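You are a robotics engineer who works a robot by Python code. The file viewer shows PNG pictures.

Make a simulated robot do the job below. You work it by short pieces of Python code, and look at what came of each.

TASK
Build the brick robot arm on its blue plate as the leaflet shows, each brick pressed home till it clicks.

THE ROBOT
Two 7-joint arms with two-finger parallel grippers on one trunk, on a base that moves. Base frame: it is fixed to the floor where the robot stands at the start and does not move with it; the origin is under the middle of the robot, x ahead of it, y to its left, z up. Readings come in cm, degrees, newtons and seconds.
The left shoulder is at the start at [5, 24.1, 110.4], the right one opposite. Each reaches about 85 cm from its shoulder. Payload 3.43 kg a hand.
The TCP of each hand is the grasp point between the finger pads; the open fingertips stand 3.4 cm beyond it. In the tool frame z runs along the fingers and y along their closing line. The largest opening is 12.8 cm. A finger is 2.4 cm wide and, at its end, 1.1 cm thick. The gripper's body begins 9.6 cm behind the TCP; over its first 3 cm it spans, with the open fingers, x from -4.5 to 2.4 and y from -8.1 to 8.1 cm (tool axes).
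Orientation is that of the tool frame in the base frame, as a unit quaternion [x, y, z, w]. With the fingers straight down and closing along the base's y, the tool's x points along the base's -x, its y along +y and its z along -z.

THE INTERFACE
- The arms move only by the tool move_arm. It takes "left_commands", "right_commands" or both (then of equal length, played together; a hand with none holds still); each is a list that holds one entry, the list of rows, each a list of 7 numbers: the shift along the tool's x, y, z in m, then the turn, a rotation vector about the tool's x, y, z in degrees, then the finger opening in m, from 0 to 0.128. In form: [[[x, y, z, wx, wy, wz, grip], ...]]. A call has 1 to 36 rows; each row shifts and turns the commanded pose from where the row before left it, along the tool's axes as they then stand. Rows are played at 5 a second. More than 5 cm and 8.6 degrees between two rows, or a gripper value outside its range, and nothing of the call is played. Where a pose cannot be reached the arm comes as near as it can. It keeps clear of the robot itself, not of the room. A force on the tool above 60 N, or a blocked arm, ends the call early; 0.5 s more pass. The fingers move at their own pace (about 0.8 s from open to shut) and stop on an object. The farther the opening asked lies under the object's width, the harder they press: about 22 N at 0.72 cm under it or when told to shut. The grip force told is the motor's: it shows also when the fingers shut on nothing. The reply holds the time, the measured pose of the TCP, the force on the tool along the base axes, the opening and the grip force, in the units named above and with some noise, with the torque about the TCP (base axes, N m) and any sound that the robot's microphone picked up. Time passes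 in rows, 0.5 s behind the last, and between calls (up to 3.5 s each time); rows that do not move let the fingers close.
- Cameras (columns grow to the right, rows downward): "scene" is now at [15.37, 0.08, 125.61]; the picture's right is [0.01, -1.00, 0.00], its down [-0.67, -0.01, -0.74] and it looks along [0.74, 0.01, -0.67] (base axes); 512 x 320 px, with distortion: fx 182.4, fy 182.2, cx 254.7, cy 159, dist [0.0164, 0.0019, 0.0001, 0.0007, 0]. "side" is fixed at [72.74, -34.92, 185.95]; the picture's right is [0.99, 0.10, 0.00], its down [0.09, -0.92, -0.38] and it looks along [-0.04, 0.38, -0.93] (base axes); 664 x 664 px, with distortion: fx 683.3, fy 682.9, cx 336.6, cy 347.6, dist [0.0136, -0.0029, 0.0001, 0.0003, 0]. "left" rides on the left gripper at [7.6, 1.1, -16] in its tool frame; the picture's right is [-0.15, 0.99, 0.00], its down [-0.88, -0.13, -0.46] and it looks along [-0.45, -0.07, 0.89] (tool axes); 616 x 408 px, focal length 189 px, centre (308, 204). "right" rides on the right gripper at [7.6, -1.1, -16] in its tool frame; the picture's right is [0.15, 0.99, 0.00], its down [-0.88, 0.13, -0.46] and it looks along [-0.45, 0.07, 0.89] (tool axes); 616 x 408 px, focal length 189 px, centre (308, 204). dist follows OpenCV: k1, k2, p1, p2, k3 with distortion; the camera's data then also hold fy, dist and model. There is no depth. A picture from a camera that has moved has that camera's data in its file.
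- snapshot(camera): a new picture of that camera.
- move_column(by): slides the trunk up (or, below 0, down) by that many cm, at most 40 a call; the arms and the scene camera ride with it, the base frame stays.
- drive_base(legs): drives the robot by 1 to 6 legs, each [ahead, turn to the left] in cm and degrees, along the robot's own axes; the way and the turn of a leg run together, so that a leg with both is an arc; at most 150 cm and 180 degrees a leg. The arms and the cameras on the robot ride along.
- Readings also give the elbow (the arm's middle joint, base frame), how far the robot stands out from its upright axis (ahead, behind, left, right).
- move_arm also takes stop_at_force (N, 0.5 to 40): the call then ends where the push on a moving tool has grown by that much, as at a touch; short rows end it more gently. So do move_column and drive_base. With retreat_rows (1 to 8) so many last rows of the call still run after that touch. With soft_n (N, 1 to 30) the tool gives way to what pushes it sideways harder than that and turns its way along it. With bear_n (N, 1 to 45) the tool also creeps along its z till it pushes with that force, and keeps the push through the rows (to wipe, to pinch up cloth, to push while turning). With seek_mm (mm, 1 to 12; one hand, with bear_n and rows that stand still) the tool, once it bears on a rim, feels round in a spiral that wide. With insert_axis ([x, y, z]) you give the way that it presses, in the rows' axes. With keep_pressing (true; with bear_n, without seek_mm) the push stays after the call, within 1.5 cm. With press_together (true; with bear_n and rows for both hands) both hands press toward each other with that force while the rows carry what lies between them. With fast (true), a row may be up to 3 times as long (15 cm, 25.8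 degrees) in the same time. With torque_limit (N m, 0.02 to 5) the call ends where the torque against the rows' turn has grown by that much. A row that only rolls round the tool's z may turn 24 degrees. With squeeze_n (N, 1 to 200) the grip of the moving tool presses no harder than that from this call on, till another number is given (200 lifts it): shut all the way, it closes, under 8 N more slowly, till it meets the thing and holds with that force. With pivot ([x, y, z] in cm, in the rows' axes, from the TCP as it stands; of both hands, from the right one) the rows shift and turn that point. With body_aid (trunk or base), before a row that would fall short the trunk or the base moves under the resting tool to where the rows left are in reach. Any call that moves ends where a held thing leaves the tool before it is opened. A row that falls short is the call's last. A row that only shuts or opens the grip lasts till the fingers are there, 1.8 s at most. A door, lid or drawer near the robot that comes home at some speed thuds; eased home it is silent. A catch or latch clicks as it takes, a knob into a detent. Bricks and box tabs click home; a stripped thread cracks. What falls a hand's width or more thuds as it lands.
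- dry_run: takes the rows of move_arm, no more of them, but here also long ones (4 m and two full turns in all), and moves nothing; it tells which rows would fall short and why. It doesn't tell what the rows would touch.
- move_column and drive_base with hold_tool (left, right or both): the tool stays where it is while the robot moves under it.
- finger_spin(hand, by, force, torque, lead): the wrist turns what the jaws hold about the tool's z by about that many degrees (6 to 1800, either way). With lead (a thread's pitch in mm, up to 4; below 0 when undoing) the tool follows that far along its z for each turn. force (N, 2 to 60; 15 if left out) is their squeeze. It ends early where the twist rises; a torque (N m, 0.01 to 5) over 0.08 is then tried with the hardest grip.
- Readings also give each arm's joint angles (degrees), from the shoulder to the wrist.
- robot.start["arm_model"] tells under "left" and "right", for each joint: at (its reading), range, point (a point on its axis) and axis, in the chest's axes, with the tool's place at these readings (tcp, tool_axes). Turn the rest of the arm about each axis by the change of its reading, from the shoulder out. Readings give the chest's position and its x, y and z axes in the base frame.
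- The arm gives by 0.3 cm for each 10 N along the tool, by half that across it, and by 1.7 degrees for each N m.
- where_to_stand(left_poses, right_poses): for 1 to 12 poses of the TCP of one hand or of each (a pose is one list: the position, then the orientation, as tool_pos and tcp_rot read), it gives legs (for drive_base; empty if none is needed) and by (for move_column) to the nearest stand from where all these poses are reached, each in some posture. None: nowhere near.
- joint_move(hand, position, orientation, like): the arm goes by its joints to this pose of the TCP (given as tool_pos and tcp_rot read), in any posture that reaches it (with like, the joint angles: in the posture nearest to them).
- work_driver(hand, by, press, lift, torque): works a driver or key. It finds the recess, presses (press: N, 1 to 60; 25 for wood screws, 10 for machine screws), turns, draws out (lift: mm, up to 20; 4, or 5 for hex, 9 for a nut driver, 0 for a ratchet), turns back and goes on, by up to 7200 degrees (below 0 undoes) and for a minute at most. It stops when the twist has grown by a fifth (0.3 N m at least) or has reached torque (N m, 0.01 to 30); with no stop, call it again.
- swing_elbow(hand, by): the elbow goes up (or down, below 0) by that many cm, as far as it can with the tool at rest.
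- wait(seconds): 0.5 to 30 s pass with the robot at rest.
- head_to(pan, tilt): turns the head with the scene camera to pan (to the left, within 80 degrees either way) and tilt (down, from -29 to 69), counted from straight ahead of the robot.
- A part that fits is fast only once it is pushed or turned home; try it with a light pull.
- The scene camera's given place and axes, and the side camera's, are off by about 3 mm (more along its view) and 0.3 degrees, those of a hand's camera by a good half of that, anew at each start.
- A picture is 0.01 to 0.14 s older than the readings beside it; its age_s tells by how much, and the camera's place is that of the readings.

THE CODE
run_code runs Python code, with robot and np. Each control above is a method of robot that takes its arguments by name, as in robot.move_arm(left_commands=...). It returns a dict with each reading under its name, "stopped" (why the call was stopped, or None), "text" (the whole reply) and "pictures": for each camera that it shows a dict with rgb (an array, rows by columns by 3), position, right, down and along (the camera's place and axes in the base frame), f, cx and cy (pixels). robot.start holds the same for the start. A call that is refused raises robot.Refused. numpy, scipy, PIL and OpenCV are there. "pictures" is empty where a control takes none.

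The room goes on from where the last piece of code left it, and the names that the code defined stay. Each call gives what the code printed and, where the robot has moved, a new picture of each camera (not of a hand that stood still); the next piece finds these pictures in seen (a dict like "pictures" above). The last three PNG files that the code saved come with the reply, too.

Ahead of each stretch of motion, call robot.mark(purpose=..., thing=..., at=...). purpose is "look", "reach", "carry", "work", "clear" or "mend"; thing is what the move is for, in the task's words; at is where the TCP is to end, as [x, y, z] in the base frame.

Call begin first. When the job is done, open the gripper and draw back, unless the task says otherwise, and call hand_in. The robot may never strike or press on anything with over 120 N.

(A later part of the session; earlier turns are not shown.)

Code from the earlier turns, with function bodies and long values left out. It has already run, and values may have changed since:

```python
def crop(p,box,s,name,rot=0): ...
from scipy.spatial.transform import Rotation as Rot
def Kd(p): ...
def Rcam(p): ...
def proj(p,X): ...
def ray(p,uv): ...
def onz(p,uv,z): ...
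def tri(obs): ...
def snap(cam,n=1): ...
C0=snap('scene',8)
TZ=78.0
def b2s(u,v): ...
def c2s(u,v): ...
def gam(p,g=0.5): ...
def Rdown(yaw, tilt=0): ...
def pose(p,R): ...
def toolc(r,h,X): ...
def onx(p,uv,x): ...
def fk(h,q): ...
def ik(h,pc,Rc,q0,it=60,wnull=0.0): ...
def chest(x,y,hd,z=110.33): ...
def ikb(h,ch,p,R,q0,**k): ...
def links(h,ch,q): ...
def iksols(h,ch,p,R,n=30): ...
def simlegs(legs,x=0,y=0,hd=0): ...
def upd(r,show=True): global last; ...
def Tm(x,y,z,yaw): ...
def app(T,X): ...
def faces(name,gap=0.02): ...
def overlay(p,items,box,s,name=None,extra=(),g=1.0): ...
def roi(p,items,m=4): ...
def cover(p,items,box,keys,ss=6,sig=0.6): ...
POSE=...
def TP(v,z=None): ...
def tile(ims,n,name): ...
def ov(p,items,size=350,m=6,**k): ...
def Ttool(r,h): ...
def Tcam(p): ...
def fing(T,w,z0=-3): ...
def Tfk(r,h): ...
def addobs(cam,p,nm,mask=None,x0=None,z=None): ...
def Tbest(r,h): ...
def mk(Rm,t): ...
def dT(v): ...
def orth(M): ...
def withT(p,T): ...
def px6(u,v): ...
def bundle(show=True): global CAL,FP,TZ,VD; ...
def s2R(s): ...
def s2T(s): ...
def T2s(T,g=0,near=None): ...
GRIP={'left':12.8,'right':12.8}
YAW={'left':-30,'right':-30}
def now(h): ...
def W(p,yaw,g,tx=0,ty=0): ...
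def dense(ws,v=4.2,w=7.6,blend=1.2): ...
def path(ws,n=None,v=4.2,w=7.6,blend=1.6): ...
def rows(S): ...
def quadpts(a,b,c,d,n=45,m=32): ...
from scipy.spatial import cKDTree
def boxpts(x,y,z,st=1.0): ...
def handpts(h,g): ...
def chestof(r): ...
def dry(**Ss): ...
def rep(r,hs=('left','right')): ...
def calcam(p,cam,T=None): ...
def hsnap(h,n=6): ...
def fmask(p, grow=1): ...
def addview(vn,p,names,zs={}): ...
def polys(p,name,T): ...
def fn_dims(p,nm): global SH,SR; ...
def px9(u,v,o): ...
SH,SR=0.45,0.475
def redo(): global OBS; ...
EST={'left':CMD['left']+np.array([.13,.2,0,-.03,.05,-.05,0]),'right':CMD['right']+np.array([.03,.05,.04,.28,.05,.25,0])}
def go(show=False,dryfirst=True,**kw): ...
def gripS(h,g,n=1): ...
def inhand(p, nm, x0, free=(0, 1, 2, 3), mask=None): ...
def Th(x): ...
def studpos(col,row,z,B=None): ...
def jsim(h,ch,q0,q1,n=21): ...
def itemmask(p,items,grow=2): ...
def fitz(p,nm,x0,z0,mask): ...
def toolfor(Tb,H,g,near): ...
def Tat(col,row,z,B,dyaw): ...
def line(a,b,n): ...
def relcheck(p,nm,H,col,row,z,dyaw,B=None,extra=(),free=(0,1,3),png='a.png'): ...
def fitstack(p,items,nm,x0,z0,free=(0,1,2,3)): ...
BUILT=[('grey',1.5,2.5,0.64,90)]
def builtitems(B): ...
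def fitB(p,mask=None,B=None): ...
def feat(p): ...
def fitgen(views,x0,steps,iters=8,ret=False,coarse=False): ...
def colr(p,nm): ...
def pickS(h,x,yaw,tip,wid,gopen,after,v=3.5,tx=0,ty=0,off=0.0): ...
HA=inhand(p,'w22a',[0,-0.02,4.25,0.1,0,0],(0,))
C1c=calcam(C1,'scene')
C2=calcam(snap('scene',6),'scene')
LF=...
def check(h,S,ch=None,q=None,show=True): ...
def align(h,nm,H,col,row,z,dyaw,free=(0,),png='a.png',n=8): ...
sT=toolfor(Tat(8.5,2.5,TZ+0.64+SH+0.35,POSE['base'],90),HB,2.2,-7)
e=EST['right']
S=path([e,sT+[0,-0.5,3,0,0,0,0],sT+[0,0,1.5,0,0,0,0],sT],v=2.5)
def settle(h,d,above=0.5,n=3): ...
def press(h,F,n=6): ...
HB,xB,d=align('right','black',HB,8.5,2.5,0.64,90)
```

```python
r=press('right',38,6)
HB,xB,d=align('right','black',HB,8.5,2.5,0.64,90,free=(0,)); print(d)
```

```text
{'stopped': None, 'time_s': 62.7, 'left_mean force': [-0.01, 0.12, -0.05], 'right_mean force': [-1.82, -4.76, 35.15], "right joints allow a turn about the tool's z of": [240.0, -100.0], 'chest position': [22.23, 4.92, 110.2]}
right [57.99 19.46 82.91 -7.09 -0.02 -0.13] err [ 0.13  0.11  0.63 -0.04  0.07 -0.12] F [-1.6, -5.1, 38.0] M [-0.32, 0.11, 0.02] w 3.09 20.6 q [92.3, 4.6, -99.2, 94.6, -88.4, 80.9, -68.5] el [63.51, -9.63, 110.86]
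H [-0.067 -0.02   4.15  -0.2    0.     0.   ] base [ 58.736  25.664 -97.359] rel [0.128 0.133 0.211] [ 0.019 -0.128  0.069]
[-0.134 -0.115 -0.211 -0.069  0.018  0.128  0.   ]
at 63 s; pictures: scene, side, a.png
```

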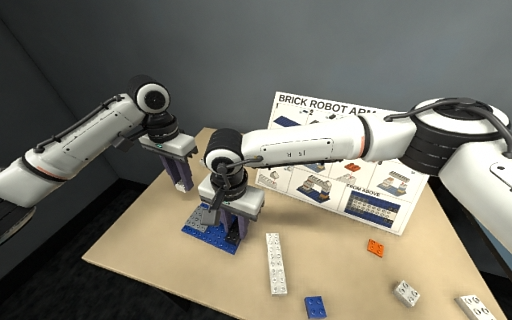

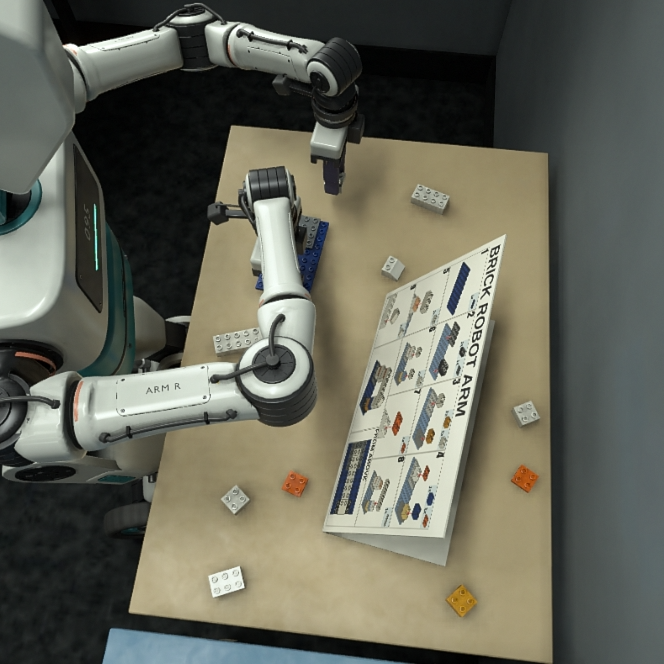

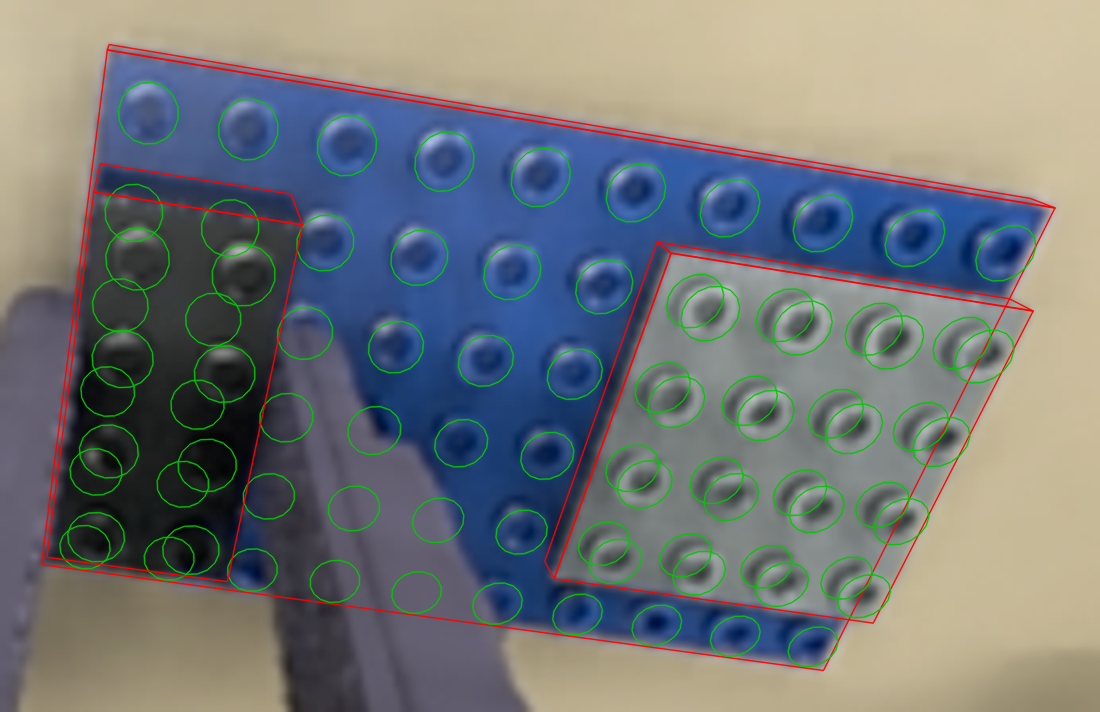

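```python
robot.mark(purpose='work',thing='black 2x4 brick',at=[57.8,19.3,82.7])
e=EST['right'].copy(); b=e.copy(); b[2]=82.95; b[:2]+=[-0.03,-0.07]
r=go(right=np.array([e,(e+b)/2,b,b]))
H2=HB.copy(); H2[2]=4.05
H2,xB,d=align('right','black',H2,8.5,2.5,0.64,90,free=(0,)); print(d)
```

```text
{'stopped': None, 'time_s': 63.4, "right joints allow a turn about the tool's z of": [240.0, -100.0], 'chest position': [22.48, 4.95, 110.19]}
right [58.   19.42 82.95 -7.08 -0.15 -0.12] err [ 0.17  0.14 -0.   -0.03 -0.07 -0.11] F [-0.3, 0.7, 3.9] M [-0.02, -0.12, 0.04] w 3.09 20.2 q [92.5, 4.8, -99.1, 95.3, -88.5, 80.8, -68.0] el [63.56, -10.01, 111.11]
H [-0.031 -0.02   4.05  -0.2    0.     0.   ] base [ 58.763  25.656 -97.295] rel [0.077 0.109 0.349] [ 0.15  -0.121  0.017]
[-0.081 -0.089 -0.349 -0.017  0.15   0.122  0.   ]
at 63 s; pictures: scene, side, a.png
```

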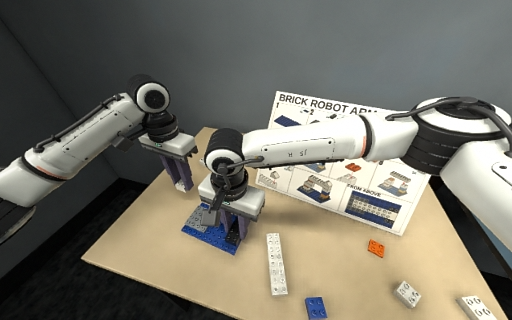

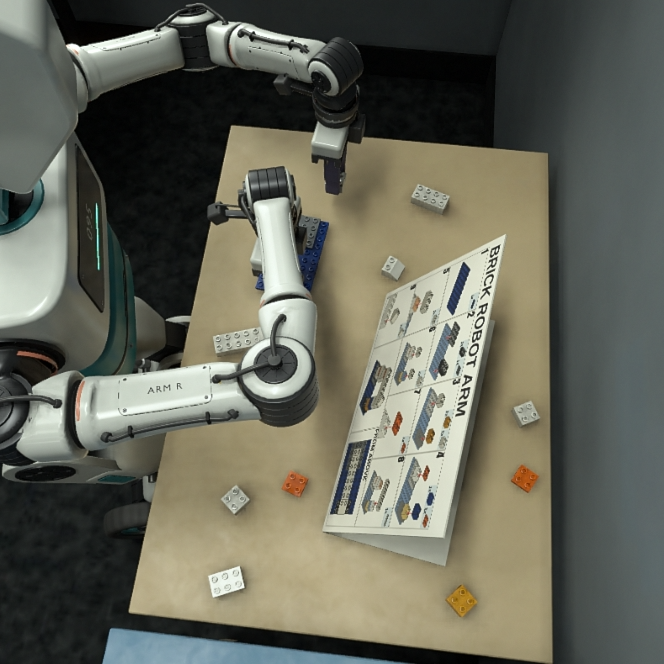

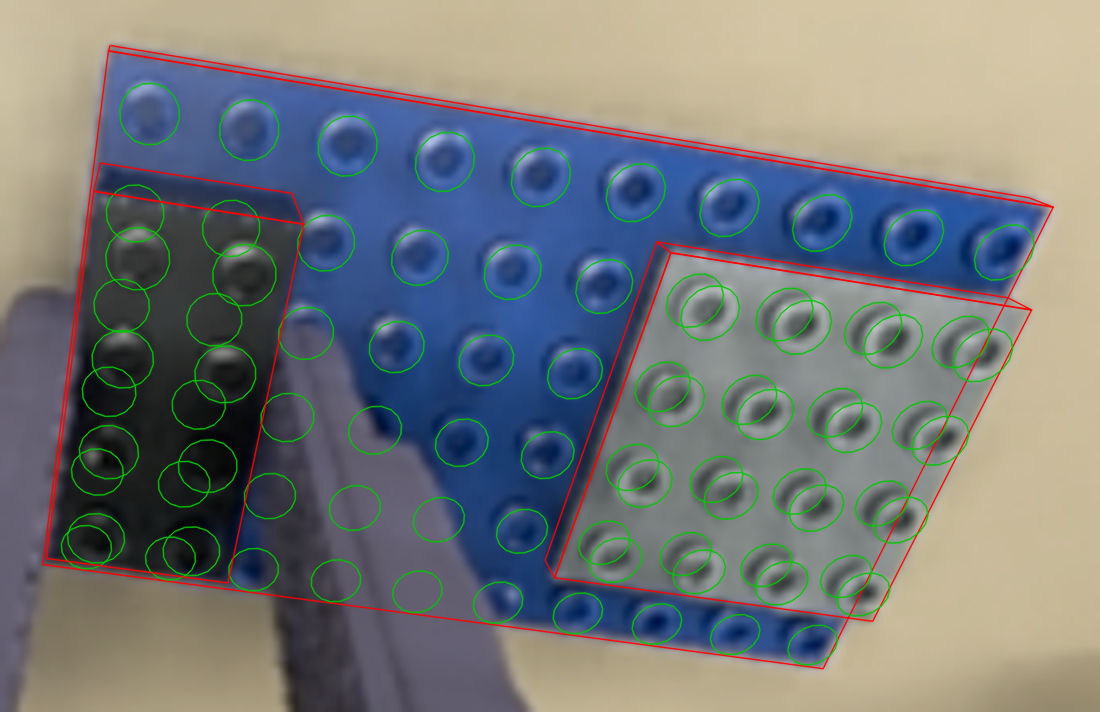

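```python
e=EST['right'].copy(); b=e.copy(); b[:2]+=[-0.09,-0.13]
r=go(right=np.array([e,b,b]))
H2,xB,d=align('right','black',H2,8.5,2.5,0.64,90,free=(0,)); print(d)
p=hsnap('right',8); print(inhand(p,'black',H2,(0,1,3)))
```

```text
{'stopped': None, 'time_s': 63.9, "right joints allow a turn about the tool's z of": [240.0, -100.0], 'chest position': [22.47, 4.93, 110.22]}
right [57.96 19.29 83.   -7.07 -0.27 -0.12] err [ 0.22  0.14  0.05 -0.02 -0.18 -0.11] F [0.1, 1.7, 5.2] M [0.03, -0.16, 0.02] w 3.05 20.0 q [92.5, 5.1, -99.1, 95.7, -88.6, 80.7, -67.8] el [63.73, -10.1, 111.25]
H [-0.029 -0.02   4.05  -0.2    0.     0.   ] base [ 58.764  25.561 -97.444] rel [0.056 0.072 0.403] [ 0.267 -0.117  0.177]
[-0.054 -0.047 -0.403 -0.177  0.266  0.118  0.   ]
[-0.029  0.027  4.05   0.106  0.     0.   ]
at 64 s; pictures: scene, side, a.png
```

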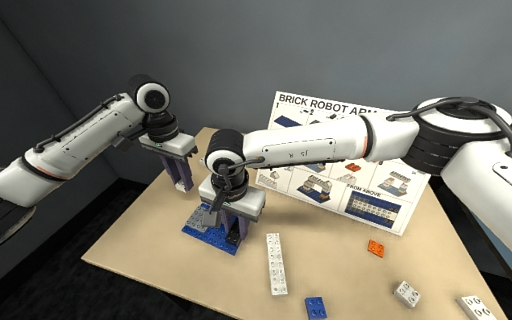

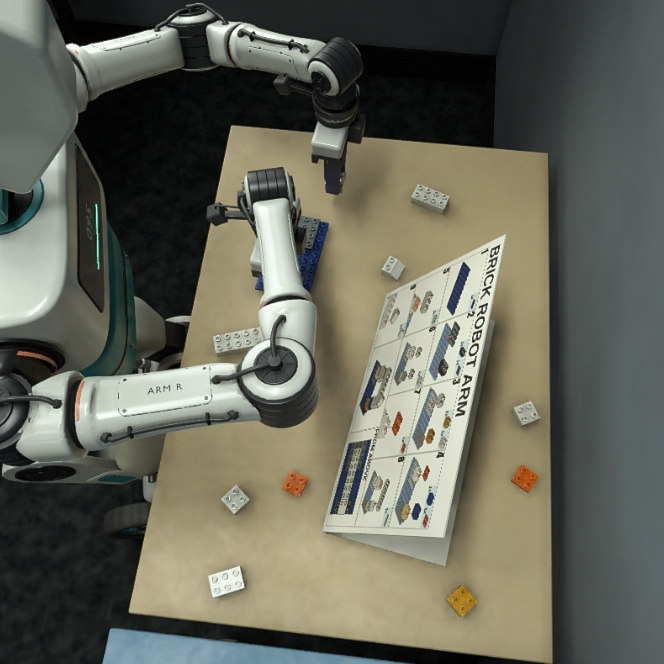

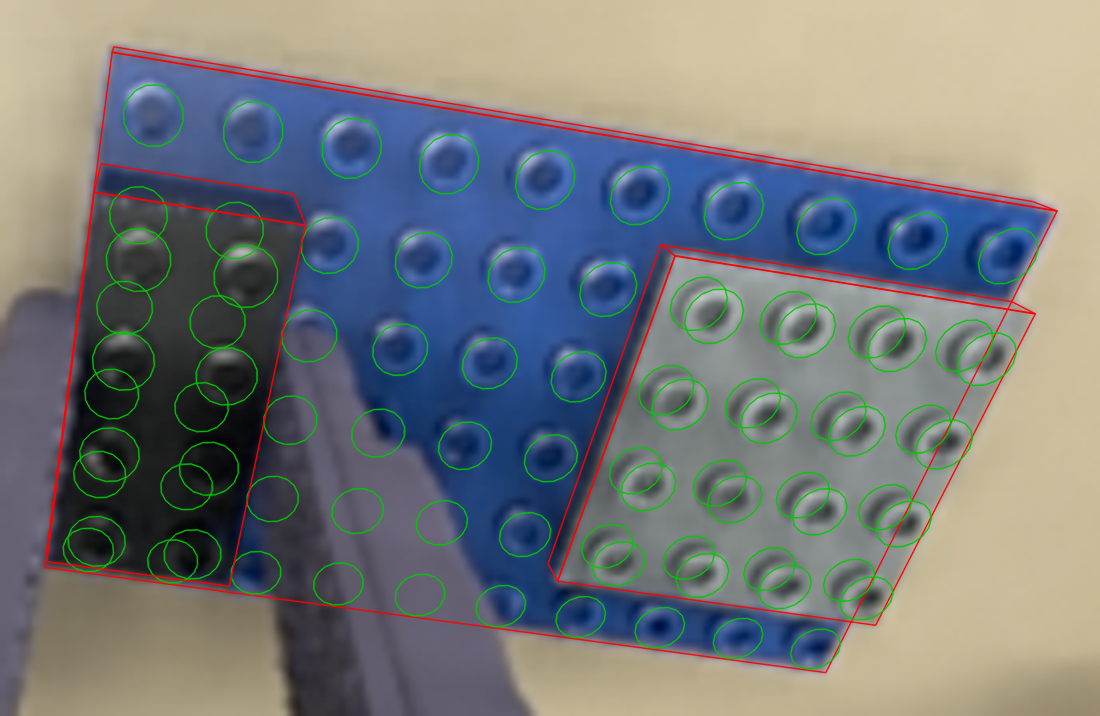

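```python
robot.mark(purpose='mend',thing='black 2x4 brick',at=[57.85,19.2,83.3])
e=EST['right'].copy(); b=e.copy(); b[2]+=0.36
r=go(right=np.array([e,b,b]))
H2[2]=4.08
H2,xB,d=align('right','black',H2,8.5,2.5,0.64,90,free=(0,1,3),n=12); print(d)
```

```text
{'stopped': None, 'time_s': 64.5, "right joints allow a turn about the tool's z of": [240.0, -100.0], 'chest position': [22.48, 4.92, 110.22]}
right [57.9  19.06 83.11 -7.11  0.    0.05] err [ 0.16 -0.08 -0.2  -0.06  0.09  0.06] F [0.2, 0.1, -0.2] M [-0.03, 0.01, -0.02] w 3.05 20.1 q [92.6, 5.3, -99.0, 95.9, -88.2, 81.0, -67.9] el [63.54, -10.13, 111.33]
H [-0.049  0.049  4.08  -0.358  0.     0.   ] base [ 58.769  25.509 -97.514] rel [ 0.025 -0.054  0.486] [-0.005  0.05   0.047]
[-0.021  0.057 -0.486 -0.047 -0.005 -0.05   0.   ]
at 65 s; pictures: scene, side, a.png
```

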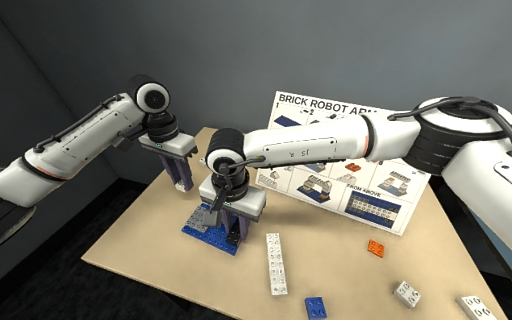

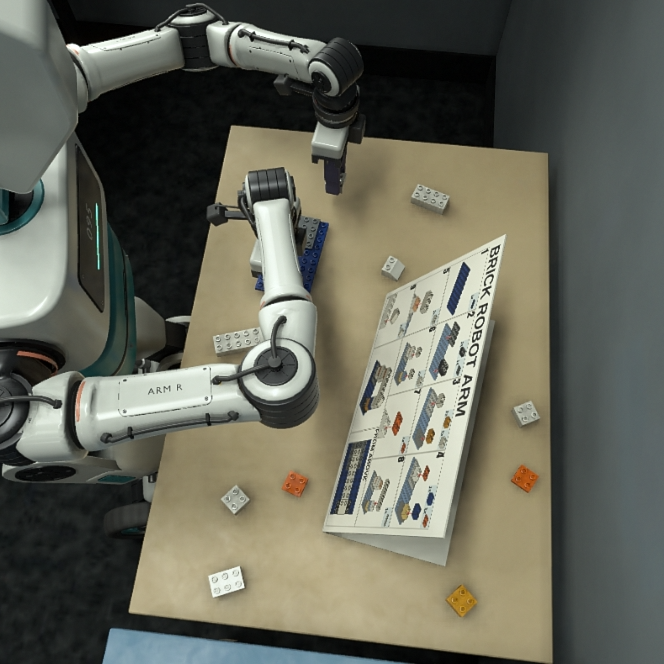

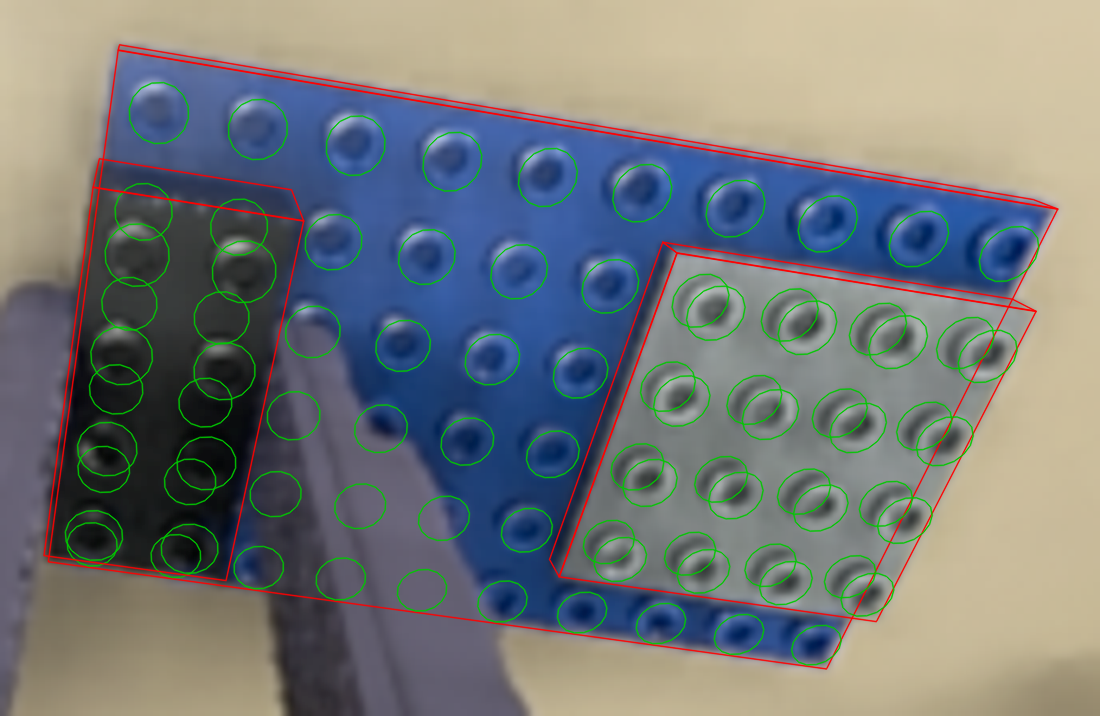

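```python
e=EST['right'].copy(); m=e.copy(); m[:2]+=[-0.03,0.045]; b=m.copy(); b[2]-=0.3
r=go(right=np.array([e,m,(m+b)/2,b,b]))
H2,xB,d=align('right','black',H2,8.5,2.5,0.64,90,free=(0,1,3),n=12); print(d)
```

```text
{'stopped': None, 'time_s': 65.4, "right joints allow a turn about the tool's z of": [240.0, -100.0], 'chest position': [22.47, 4.92, 110.23]}
right [57.87 19.17 82.89 -7.1   0.04  0.01] err [ 0.15 -0.02 -0.12 -0.05  0.13  0.02] F [-0.6, -0.7, 2.3] M [-0.01, -0.01, 0.03] w 3.05 20.3 q [92.4, 5.0, -99.2, 95.6, -88.4, 80.9, -67.9] el [63.5, -9.8, 111.12]
H [-0.048  0.04   4.08  -0.277  0.     0.   ] base [ 58.7    25.532 -97.116] rel [0.008 0.022 0.26 ] [-0.043  0.014 -0.256]
[-0.011 -0.024 -0.26   0.256 -0.043 -0.014  0.   ]
at 65 s; pictures: scene, side, a.png
```

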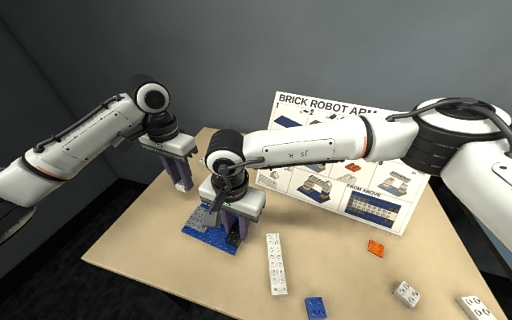

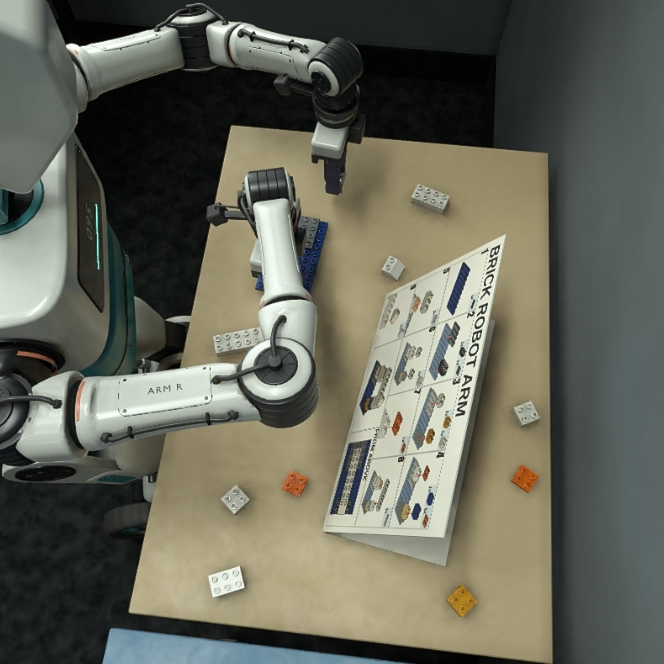

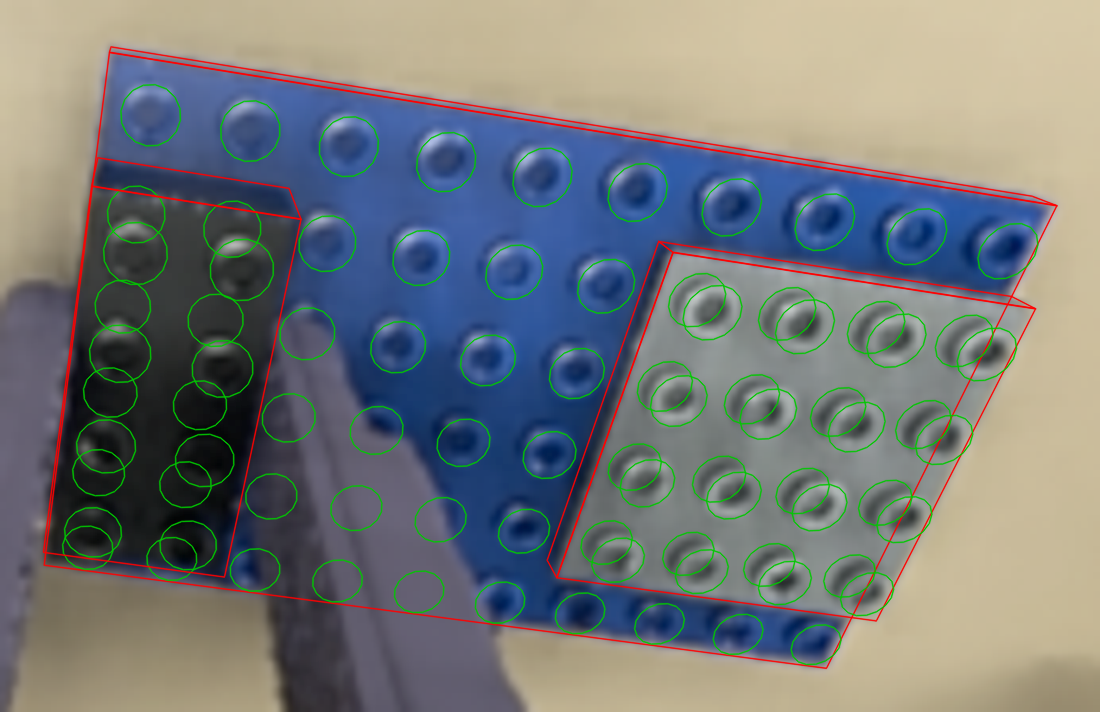

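```python
robot.mark(purpose='work',thing='black 2x4 brick',at=[57.87,19.17,82.55])
r=press('right',30,6)
```

```text
{'stopped': None, 'time_s': 66.8, 'left_mean force': [0.09, 0.05, 0.09], 'right_mean force': [-0.82, -4.39, 22.01], "right joints allow a turn about the tool's z of": [240.0, -100.0], 'chest position': [22.25, 4.9, 110.12], 'heard': 'click'}
right [57.77 19.25 82.44 -7.1  -0.02 -0.14] err [ 0.06  0.05 -0.57 -0.05  0.06 -0.13] F [-1.0, -6.9, 30.5] M [-0.2, 0.02, -0.06] w 3.05 19.7 q [91.9, 4.8, -99.5, 95.3, -89.0, 80.6, -67.9] el [63.72, -9.68, 110.91]
at 67 s; pictures: scene, right, side
```

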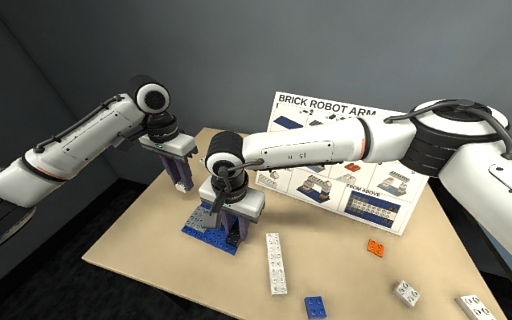

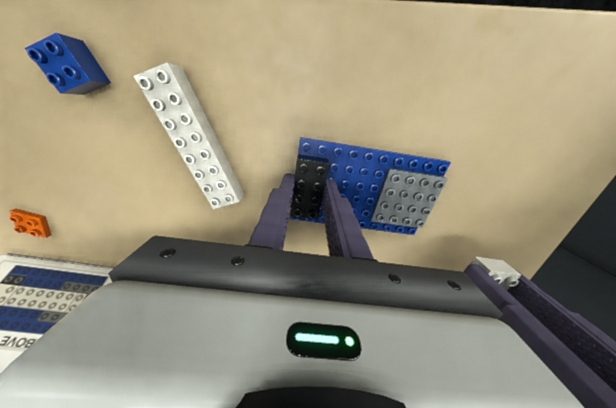

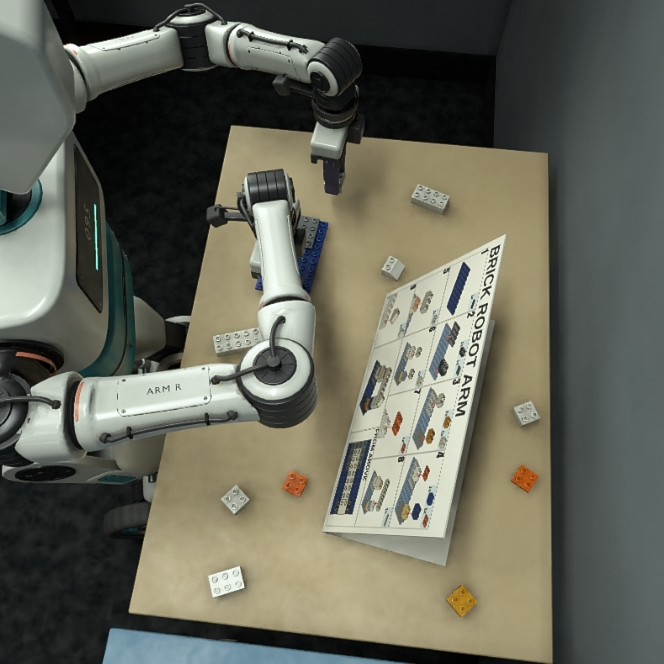

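```python
BUILT.append(('black',8.5,2.5,0.64,90)); POSE['base']=list(xB)
C0c=calcam(C0,'scene')
print('leaf2 bl',tri([(C0c,(366.4,124.3)),(C1c,(290,130.5))]))
print('leaf2 tl',tri([(C0c,(377,44)),(calcam(seen['scene'],'scene'),(0,0))][:1]+[(C2,(363,52.5))]))
print('table2 corner',tri([(C0c,(406,211.5)),(C1c,(368,220))]))
print('table2 far',tri([(C0c,(337,105)),(C1c,(251,114))]))
print('back foot',onz(C1c,(265.5,111),82))
e=EST['right'].copy(); m=now('right'); up=e.copy(); up[2]=m[2]+0.08; o=up.copy(); o[6]=4.4
y=POSE['yellow']; yy=y[2]-180
Sy=path([o,o+[0,0,5,-6,0,0,0],W([62,-12,92],-110,4.6),W([77,-34,93],-195,4.6),W([91.5,-32,90],yy,4.6),W([y[0],y[1],TZ+3.4+5],yy,4.6)],w=8.2,v=4.6,blend=1.5)
SR_=np.vstack([[e,up],Sy]); print(len(SR_)); check('right',SR_)
for s in SR_[18::2]: check('right',[s],show=str(s.round()))
```

```text
leaf2 bl (array([ 83.626, -46.559,  84.754]), [array([-0.375,  0.177]), array([ 0.272, -0.253])])
leaf2 tl (array([101.422, -47.749, 110.604]), [array([-0.215,  0.345]), array([ 0.22 , -0.393])])
table2 corner (array([ 42.848, -39.797,  83.035]), [array([ 0.527, -0.114]), array([-0.385,  0.273])])
table2 far (array([111.888, -44.268,  79.876]), [array([-1.249,  0.418]), array([ 1.042, -0.687])])
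back foot [107.182 -49.477  82.   ]
33
right rows 32 clr [ 1.6  6.4 -0.   4. ] err 0.02 mg 15 q [  95.   47. -103.   40.  -81.   86.   51.] el [ 60. -32. 112.]
[  65.  -16.   92. -126.    0.    0.    5.] rows 0 clr [ 6.3 35.2 10.9 19.5] err 0.02 mg 20 q [ 109.   73. -100.  124.  -81.   94.   12.] el [ 51. -43. 113.]
[  68.  -20.   92. -142.    0.    0.    5.] rows 0 clr [ 3.7 30.5 11.1 16.6] err 0.00 mg 19 q [ 109.   77. -100.  118.  -82.   96.   17.] el [ 49. -44. 113.]
[  70.  -24.   93. -158.    0.    0.    5.] rows 0 clr [ 4.  26.6 11.3 14.1] err 0.01 mg 18 q [ 109.   79. -101.  110.  -84.   97.   24.] el [ 48. -44. 112.]
[  73.  -29.   93. -174.    0.    0.    5.] rows 0 clr [ 1.8 23.4 11.4 12.6] err 0.00 mg 18 q [ 109.   79. -101.  100.  -85.   97.   30.] el [ 48. -44. 112.]
[  76.  -33.   93. -190.    0.    0.    5.] rows 0 clr [ 3.4 20.  11.6 21.2] err 31.92 mg 1 q [ 112.   34. -146.  143. -133.  105. -171.] el [ 62. -26. 118.]
[  83.  -33.   92. -207.    0.    0.    5.] rows 0 clr [ 1.6 13.4 10.5 15.9] err 31.08 mg 1 q [ 116.   56. -146.  130. -151.   82. -171.] el [ 56. -37. 117.]
[  90.  -32.   90. -221.    0.    0.    5.] rows 0 clr [ 4.1  6.8  8.3 14.4] err 16.43 mg 1 q [  81.   46. -146.    3. -163.  -89. -171.] el [ 60. -32. 105.]
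[  90.  -30.   86. -224.    0.    0.    5.] rows 0 clr [ 2.6  6.6  5.  12.5] err 15.71 mg 1 q [  78.   44. -146.    3. -163.  -86. -171.] el [ 60. -31. 104.]
at 67 s; pictures: none, as the robot has not moved
```

```python
LF2=np.array([[83.6,-46.5,83.5],[84,-88,83.5],[101.4,-47.3,110.6],[101.8,-88,110.6],[105.5,-47.5,83.5],[105.5,-88,83.5]])
LTREE=cKDTree(np.vstack([quadpts(*LF[:4],90,60),quadpts(*LF[2:],90,60),quadpts(*LF2[:4]),quadpts(*LF2[2:]),quadpts(*np.array([[42,-39.5,83.5],[107,-40.5,83.5],[42,-70,83.5],[107,-70,83.5]]),70,32)]))
Sy=path([o,o+[0,0,5,-6,0,0,0],W([60,-13,92],-105,4.6),W([67,-33,93],-165,4.6),W([80,-35.5,92.5],-205,4.6),W([92,-33,90],yy,4.6),W([y[0]+.2,y[1]-.2,TZ+3.4+4.5],yy,4.6)],w=8.3,v=4.6,blend=1.5)
SR_=np.vstack([[e,up],Sy]); print(len(SR_)); check('right',SR_)
q=None
for s in SR_[2::3]: q=check('right',[s],q=q,show=str(s.round()))
sT=toolfor(Tat(1.5,2.5,TZ+1.28+SH+0.3,POSE['base'],90),HA,2.2,-7); eL=EST['left']
SL=path([eL,sT+[0.3,0.5,3,0,0,0,0],sT+[0,0,1.5,0,0,0,0],sT],v=2.0)
SL=np.vstack([[eL]*9,SL]); check('left',SL); print(len(SL))
dry(right=SR_,left=np.vstack([SL]+[SL[-1:]]*(len(SR_)-len(SL))))
```

```text
33
right rows 32 clr [ 2.8  6.1 -0.   3.8] err 0.02 mg 11 q [  94.   46. -102.   39.  -81.   86.   50.] el [ 61. -32. 111.]
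[58. 19. 83. -7. -0. -0.  4.] rows 0 clr [16.6 44.4  1.2 17.8] err 0.00 mg 28 q [ 92.   5. -99.  96. -89.  81. -68.] el [ 63. -10. 111.]
[ 58.  16.  88. -21.  -0.  -0.   4.] rows 0 clr [16.6 43.9  6.6 18.5] err 0.00 mg 30 q [ 97.  11. -95. 102. -84.  85. -53.] el [ 64. -13. 114.]
[ 59.   8.  89. -46.  -0.  -0.   4.] rows 0 clr [14.2 41.9  7.8 18. ] err 0.00 mg 27 q [100.  27. -96. 117. -82.  85. -30.] el [ 64. -22. 115.]
[ 59.  -1.  90. -71.  -0.  -0.   5.] rows 0 clr [12.4 40.7  9.  21. ] err 0.00 mg 17 q [103.  45. -97. 127. -81.  87. -13.] el [ 60. -31. 115.]
[ 60. -10.  92. -96.  -0.  -0.   5.] rows 0 clr [11.2 40.3 10.2 23.9] err 0.00 mg 11 q [107.  64. -98. 133. -79.  91.  -1.] el [ 54. -39. 114.]
[  62.  -18.   92. -121.    0.    0.    5.] rows 0 clr [ 8.5 38.2 11.  21.8] err 0.00 mg 14 q [110.  80. -99. 130. -80.  96.   6.] el [ 48. -45. 112.]
[  65.  -26.   93. -145.    0.    0.    5.] rows 0 clr [ 8.8 33.2 11.4 18.9] err 0.00 mg 14 q [111.  90. -99. 121. -83. 101.  12.] el [ 43. -47. 111.]
[  69.  -33.   93. -170.    0.    0.    5.] rows 0 clr [ 6.5 28.  11.6 17.4] err 0.00 mg 13 q [111.  91. -99. 107. -87. 102.  21.] el [ 43. -47. 110.]
[  77.  -35.   93. -195.    0.    0.    5.] rows 0 clr [ 5.1 19.4 11.3 13.3] err 0.00 mg 18 q [ 109.   78. -101.   86.  -87.   97.   37.] el [ 48. -44. 112.]
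[  88.  -34.   91. -217.    0.    0.    5.] rows 0 clr [4.6 8.8 9.5 9.6] err 0.00 mg 24 q [ 101.   55. -103.   48.  -83.   91.   45.] el [ 58. -36. 113.]
[  91.  -30.   86. -224.    0.    0.    5.] rows 0 clr [2.8 6.4 4.5 3.8] err 0.00 mg 29 q [  94.   46. -103.   39.  -80.   86.   50.] el [ 61. -32. 111.]
left rows 17 clr [17.9 36.9  2.9 28. ] err 0.00 mg 1 q [  59.   34.  -57.  110.   70. -111.   43.] el [40. 51. 98.]
18
dry: every row is in reach
at 67 s; pictures: scene, side
```

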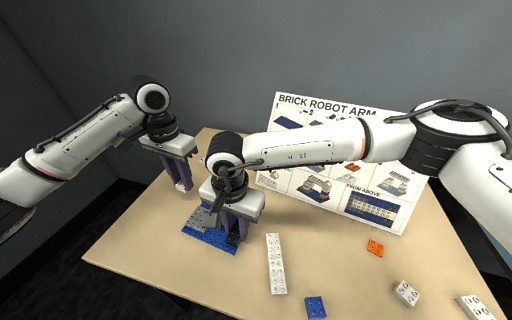

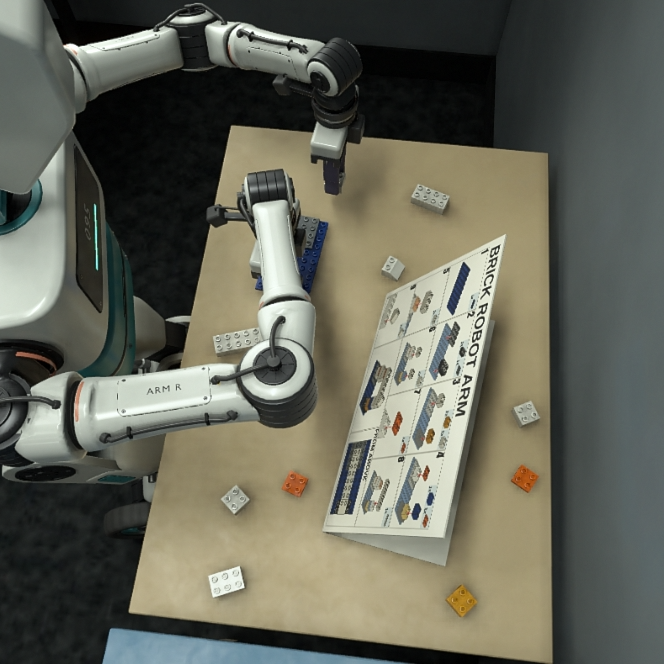

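```python
robot.mark(purpose='reach',thing='yellow 2x2 brick (right), white 2x2 brick to its place (left)',at=[y[0],y[1],82.1])
r=go(right=SR_,left=SL)
HA,xB,d=align('left','w22a',HA,1.5,2.5,1.28,90,free=(0,1),n=10); print(d)
pR=hsnap('right',8); xy=addobs('right',pR,'yellow',fmask(pR)); print(xy,y); ov(pR,[('yellow',TP(xy))],600,m=12,name='b.png');
```

```text
{'stopped': None, 'time_s': 74.0, "left joints allow a turn about the tool's z of": [220.0, -130.0], "right joints allow a turn about the tool's z of": [120.0, -220.0], 'chest position': [22.49, 4.93, 109.95]}
left [59.36 30.27 84.17 -7.46  0.2  -0.16] err [ 0.05 -0.04 -0.02 -0.25  0.2  -0.16] F [0.4, -1.1, -1.1] M [0.01, 0.02, -0.02] w 3.06 19.6 q [71.6, 38.5, -71.8, 110.2, 78.6, -100.6, 46.1] el [40.19, 52.66, 102.52]
right [  90.74  -30.19   85.74 -223.43   -0.1     0.05] err [ 0.09 -0.09 -0.07  0.14 -0.1   0.05] F [-0.8, -0.5, -0.3] M [-0.01, -0.03, 0.02] w 4.56 0.1 q [94.2, 46.6, -103.1, 39.5, -80.5, 85.9, 50.4] el [60.6, -31.5, 111.23]
H [-0.188 -0.015  4.25   0.1    0.     0.   ] base [ 58.621  25.264 -96.888] rel [0.329 0.228 0.728] [-0.199 -0.159 -0.475]
[-0.345 -0.204 -0.728  0.475 -0.198  0.16   0.   ]
[ 90.422 -29.813 -44.342] [np.float64(90.4470276719577), np.float64(-29.892058719773537), -43.563425401100424]
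at 74 s; pictures: scene, right, left, side, a.png, b.png
```

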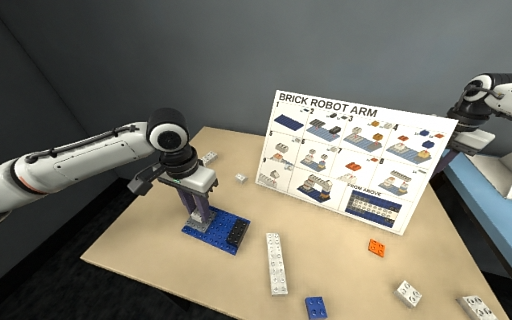

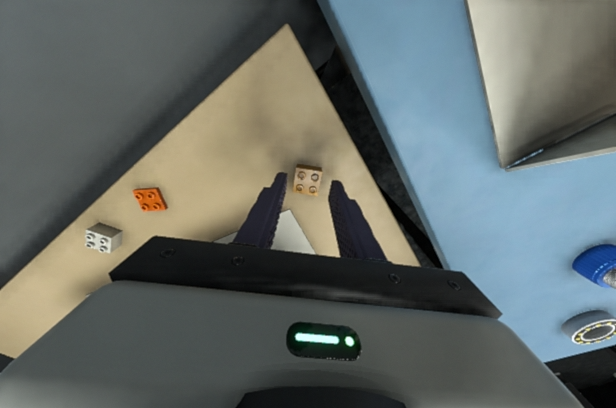

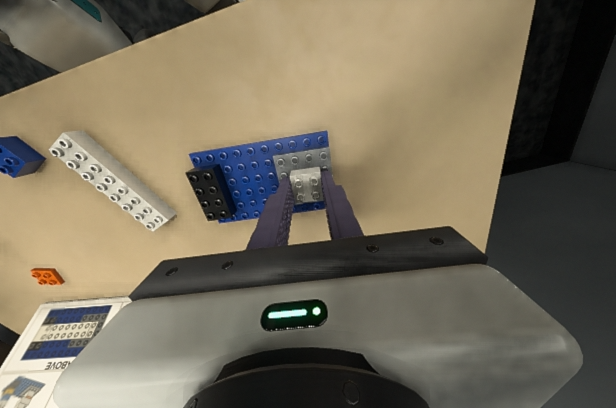

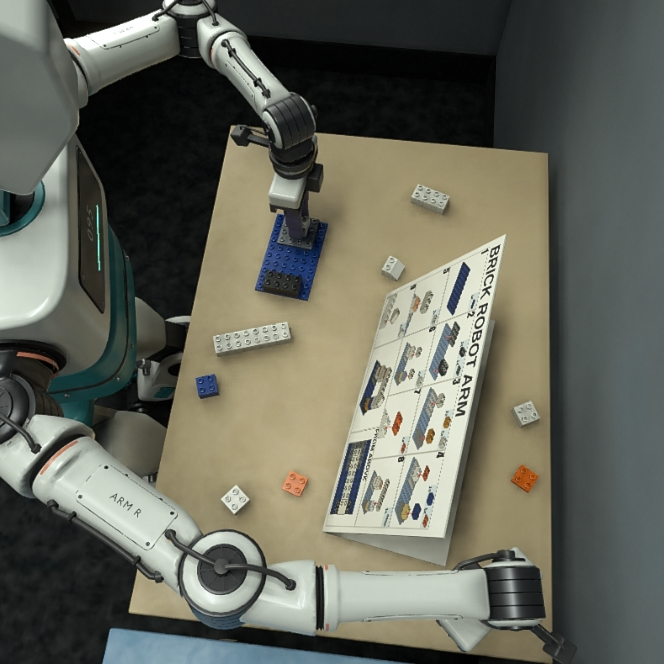

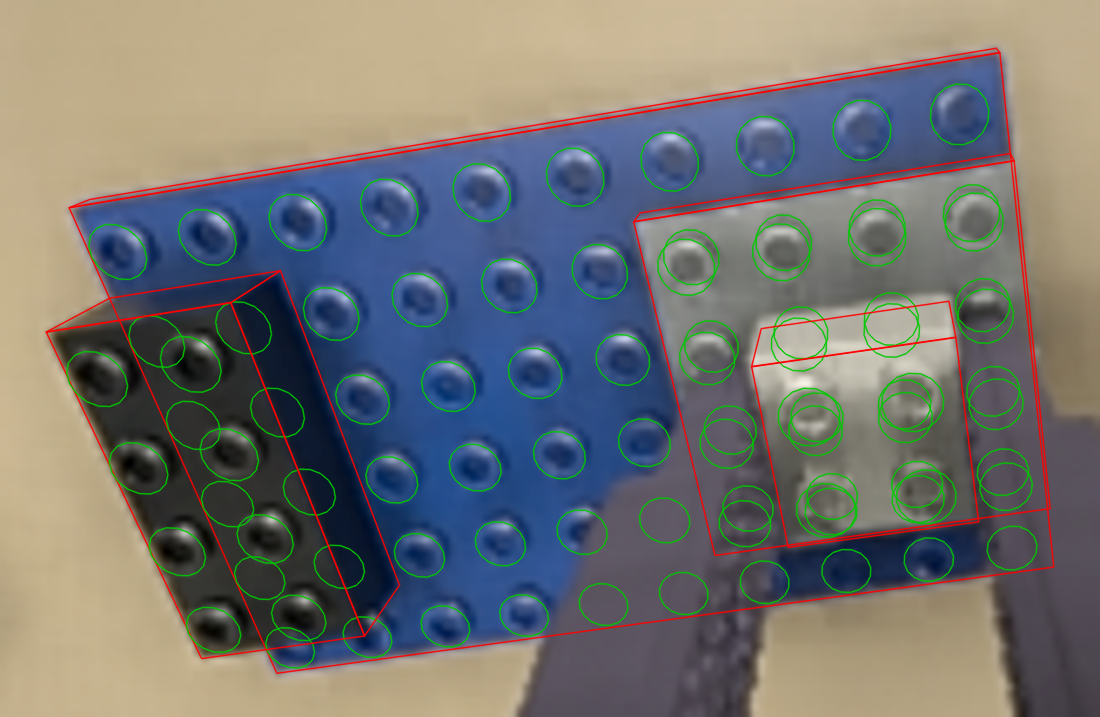

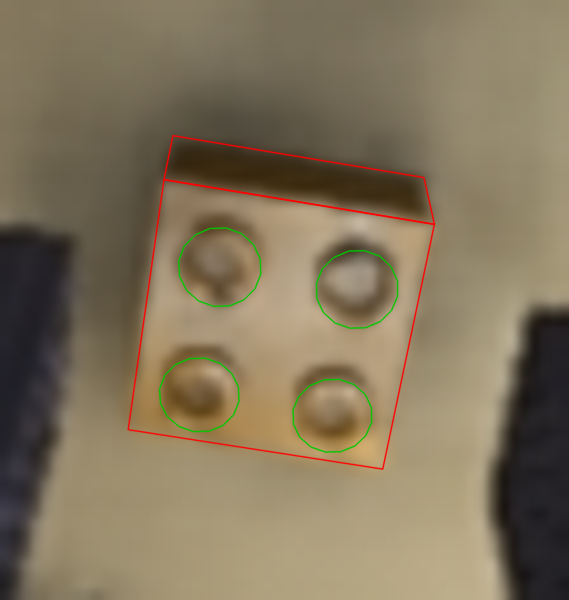

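```python
POSE['base']=list(xB)
HA=np.array([0.005,-0.02,4.25,0.1,0,0])
def align(h,nm,H,col,row,z,dyaw,png='a.png',n=8,show_built=True):
    p=hsnap(h,n); Tb=p['T']@Th(H); align.p=p
    xB=fitB(p,fmask(p)&itemmask(p,[(nm,Tb)],3)); Tt=Tat(col,row,TZ+z,xB,dyaw); Rl=np.linalg.inv(Tt)@Tb
    print('base',xB,'rel',Rl[:3,3],np.degrees(Rot.from_matrix(Rl[:3,:3]).as_rotvec()))
    if png: tile([ov(p,builtitems(xB),900,g=0.8),ov(p,[(nm,Tb)],550,m=8,g=0.8)],2,png)
    sT=T2s(Tt@np.linalg.inv(Th(H)),GRIP[h],YAW[h]); sN=T2s(p['T'],GRIP[h],YAW[h])
    POSE['base']=list(xB)
    return sT-sN
d=align('left','w22a',HA,1.5,2.5,1.28,90); print(d)
Ss=calcam(snap('side',4),'side'); msk=np.ones((664,664),bool); msk[200:250,265:320]=False; print('side',fitB(Ss,msk))
```

```text
base [ 58.622  25.265 -96.928] rel [0.132 0.224 0.728] [-0.199 -0.159 -0.435]
[-0.148 -0.223 -0.728  0.435 -0.198  0.16   0.   ]
side [ 58.547  25.351 -96.809]
at 74 s; pictures: a.png
```

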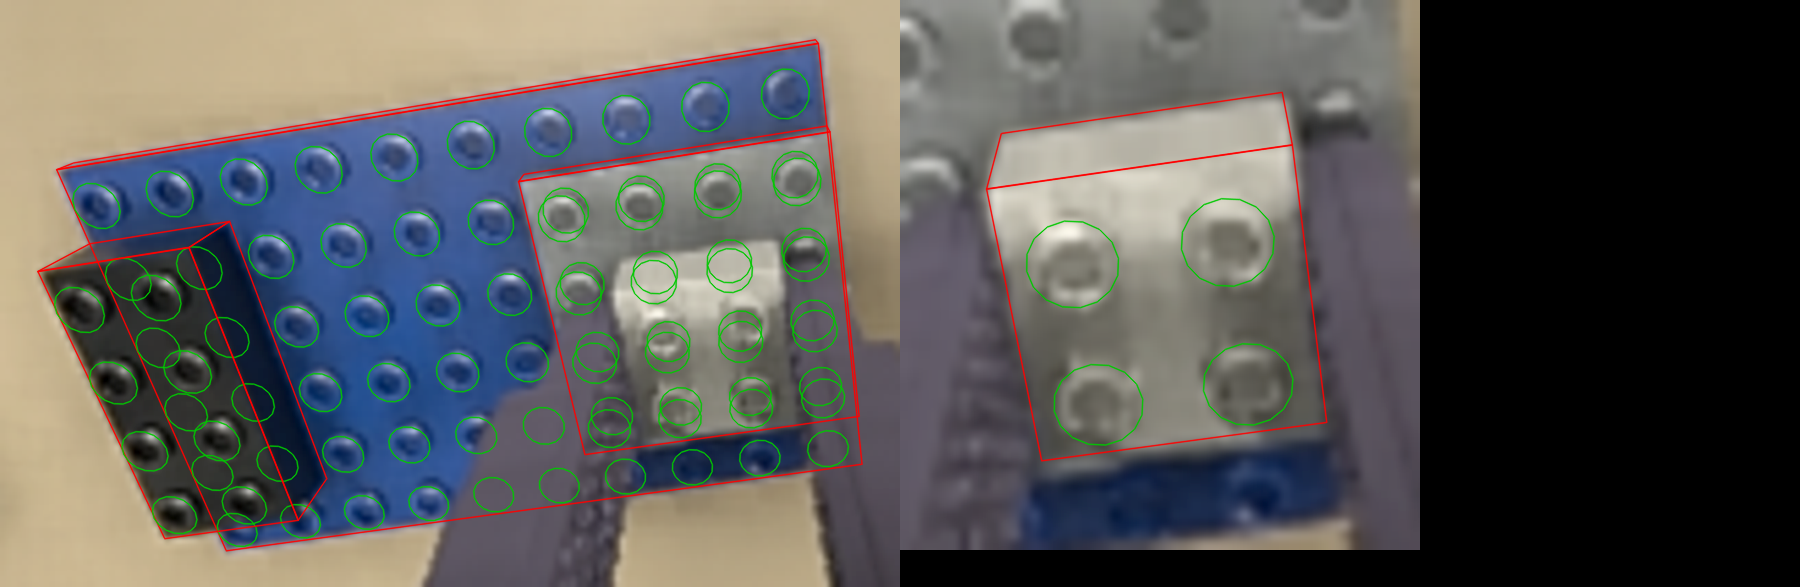

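```python
def settleS(h,d,above=0.56):
    e=EST[h]; b=e+d*np.array([1,1,1,1,0.5,0.5,0])+[0,0,above,0,0,0,0]; m=b.copy(); m[2]=(e[2]+b[2])/2
    return np.array([e,m,b])
EST['right']=0.5*(EST['right']+now('right'))
yy=xy[2]-180
SR_=pickS('right',xy,yy,0.85,3.2,4.6,[W([xy[0]+.1,xy[1]-.1,86],yy,0),W([91.5,-32.5,90],yy,0),W([80,-35.5,92],-205,0),W([67,-33,92],-190,0),W([60,-15,91],-187,0)],v=4.2)
check('right',SR_)
r=go(right=SR_,left=settleS('left',d))
d=align('left','w22a',HA,1.5,2.5,1.28,90); print(d)
pR=hsnap('right',10); HY=inhand(pR,'yellow',[0,0,4.25,0,0,0],(0,1,3)); print(HY); ov(pR,[('yellow',pR['T']@Th(HY))],600,m=12,name='b.png');
```

```text
right rows 21 clr [2.  6.4 0.8 2. ] err 0.02 mg 9 q [ 112.   75. -102.  135.  -80.   92.   81.] el [ 50. -43. 113.]
{'stopped': None, 'time_s': 79.1, "left joints allow a turn about the tool's z of": [220.0, -130.0], "right joints allow a turn about the tool's z of": [90.0, -250.0], 'chest position': [22.51, 4.95, 110.03]}
left [59.25 30.09 83.84 -6.93 -0.3   0.12] err [ 0.1  -0.01 -0.18 -0.15 -0.21  0.04] F [-0.4, -0.8, -0.1] M [0.05, 0.01, 0.01] w 3.06 20.0 q [71.3, 38.0, -72.3, 110.2, 78.0, -100.7, 47.2] el [40.01, 53.0, 102.51]
right [  59.99  -14.96   90.85 -187.3     0.05    0.07] err [-0.01  0.04 -0.15 -0.3   0.05  0.07] F [-0.8, 0.9, -0.3] M [0.02, -0.02, -0.04] w 3.1 19.7 q [108.8, 75.5, -100.0, 135.2, -80.9, 92.4, 81.5] el [50.06, -43.43, 113.17]
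base [ 58.586  25.429 -96.955] rel [ 0.087 -0.094  0.404] [0.304 0.115 0.124]
[-0.08   0.127 -0.404 -0.124  0.304 -0.115  0.   ]
[-0.062  0.011  4.25   0.414  0.     0.   ]
at 79 s; pictures: scene, right, side, a.png, b.png
```

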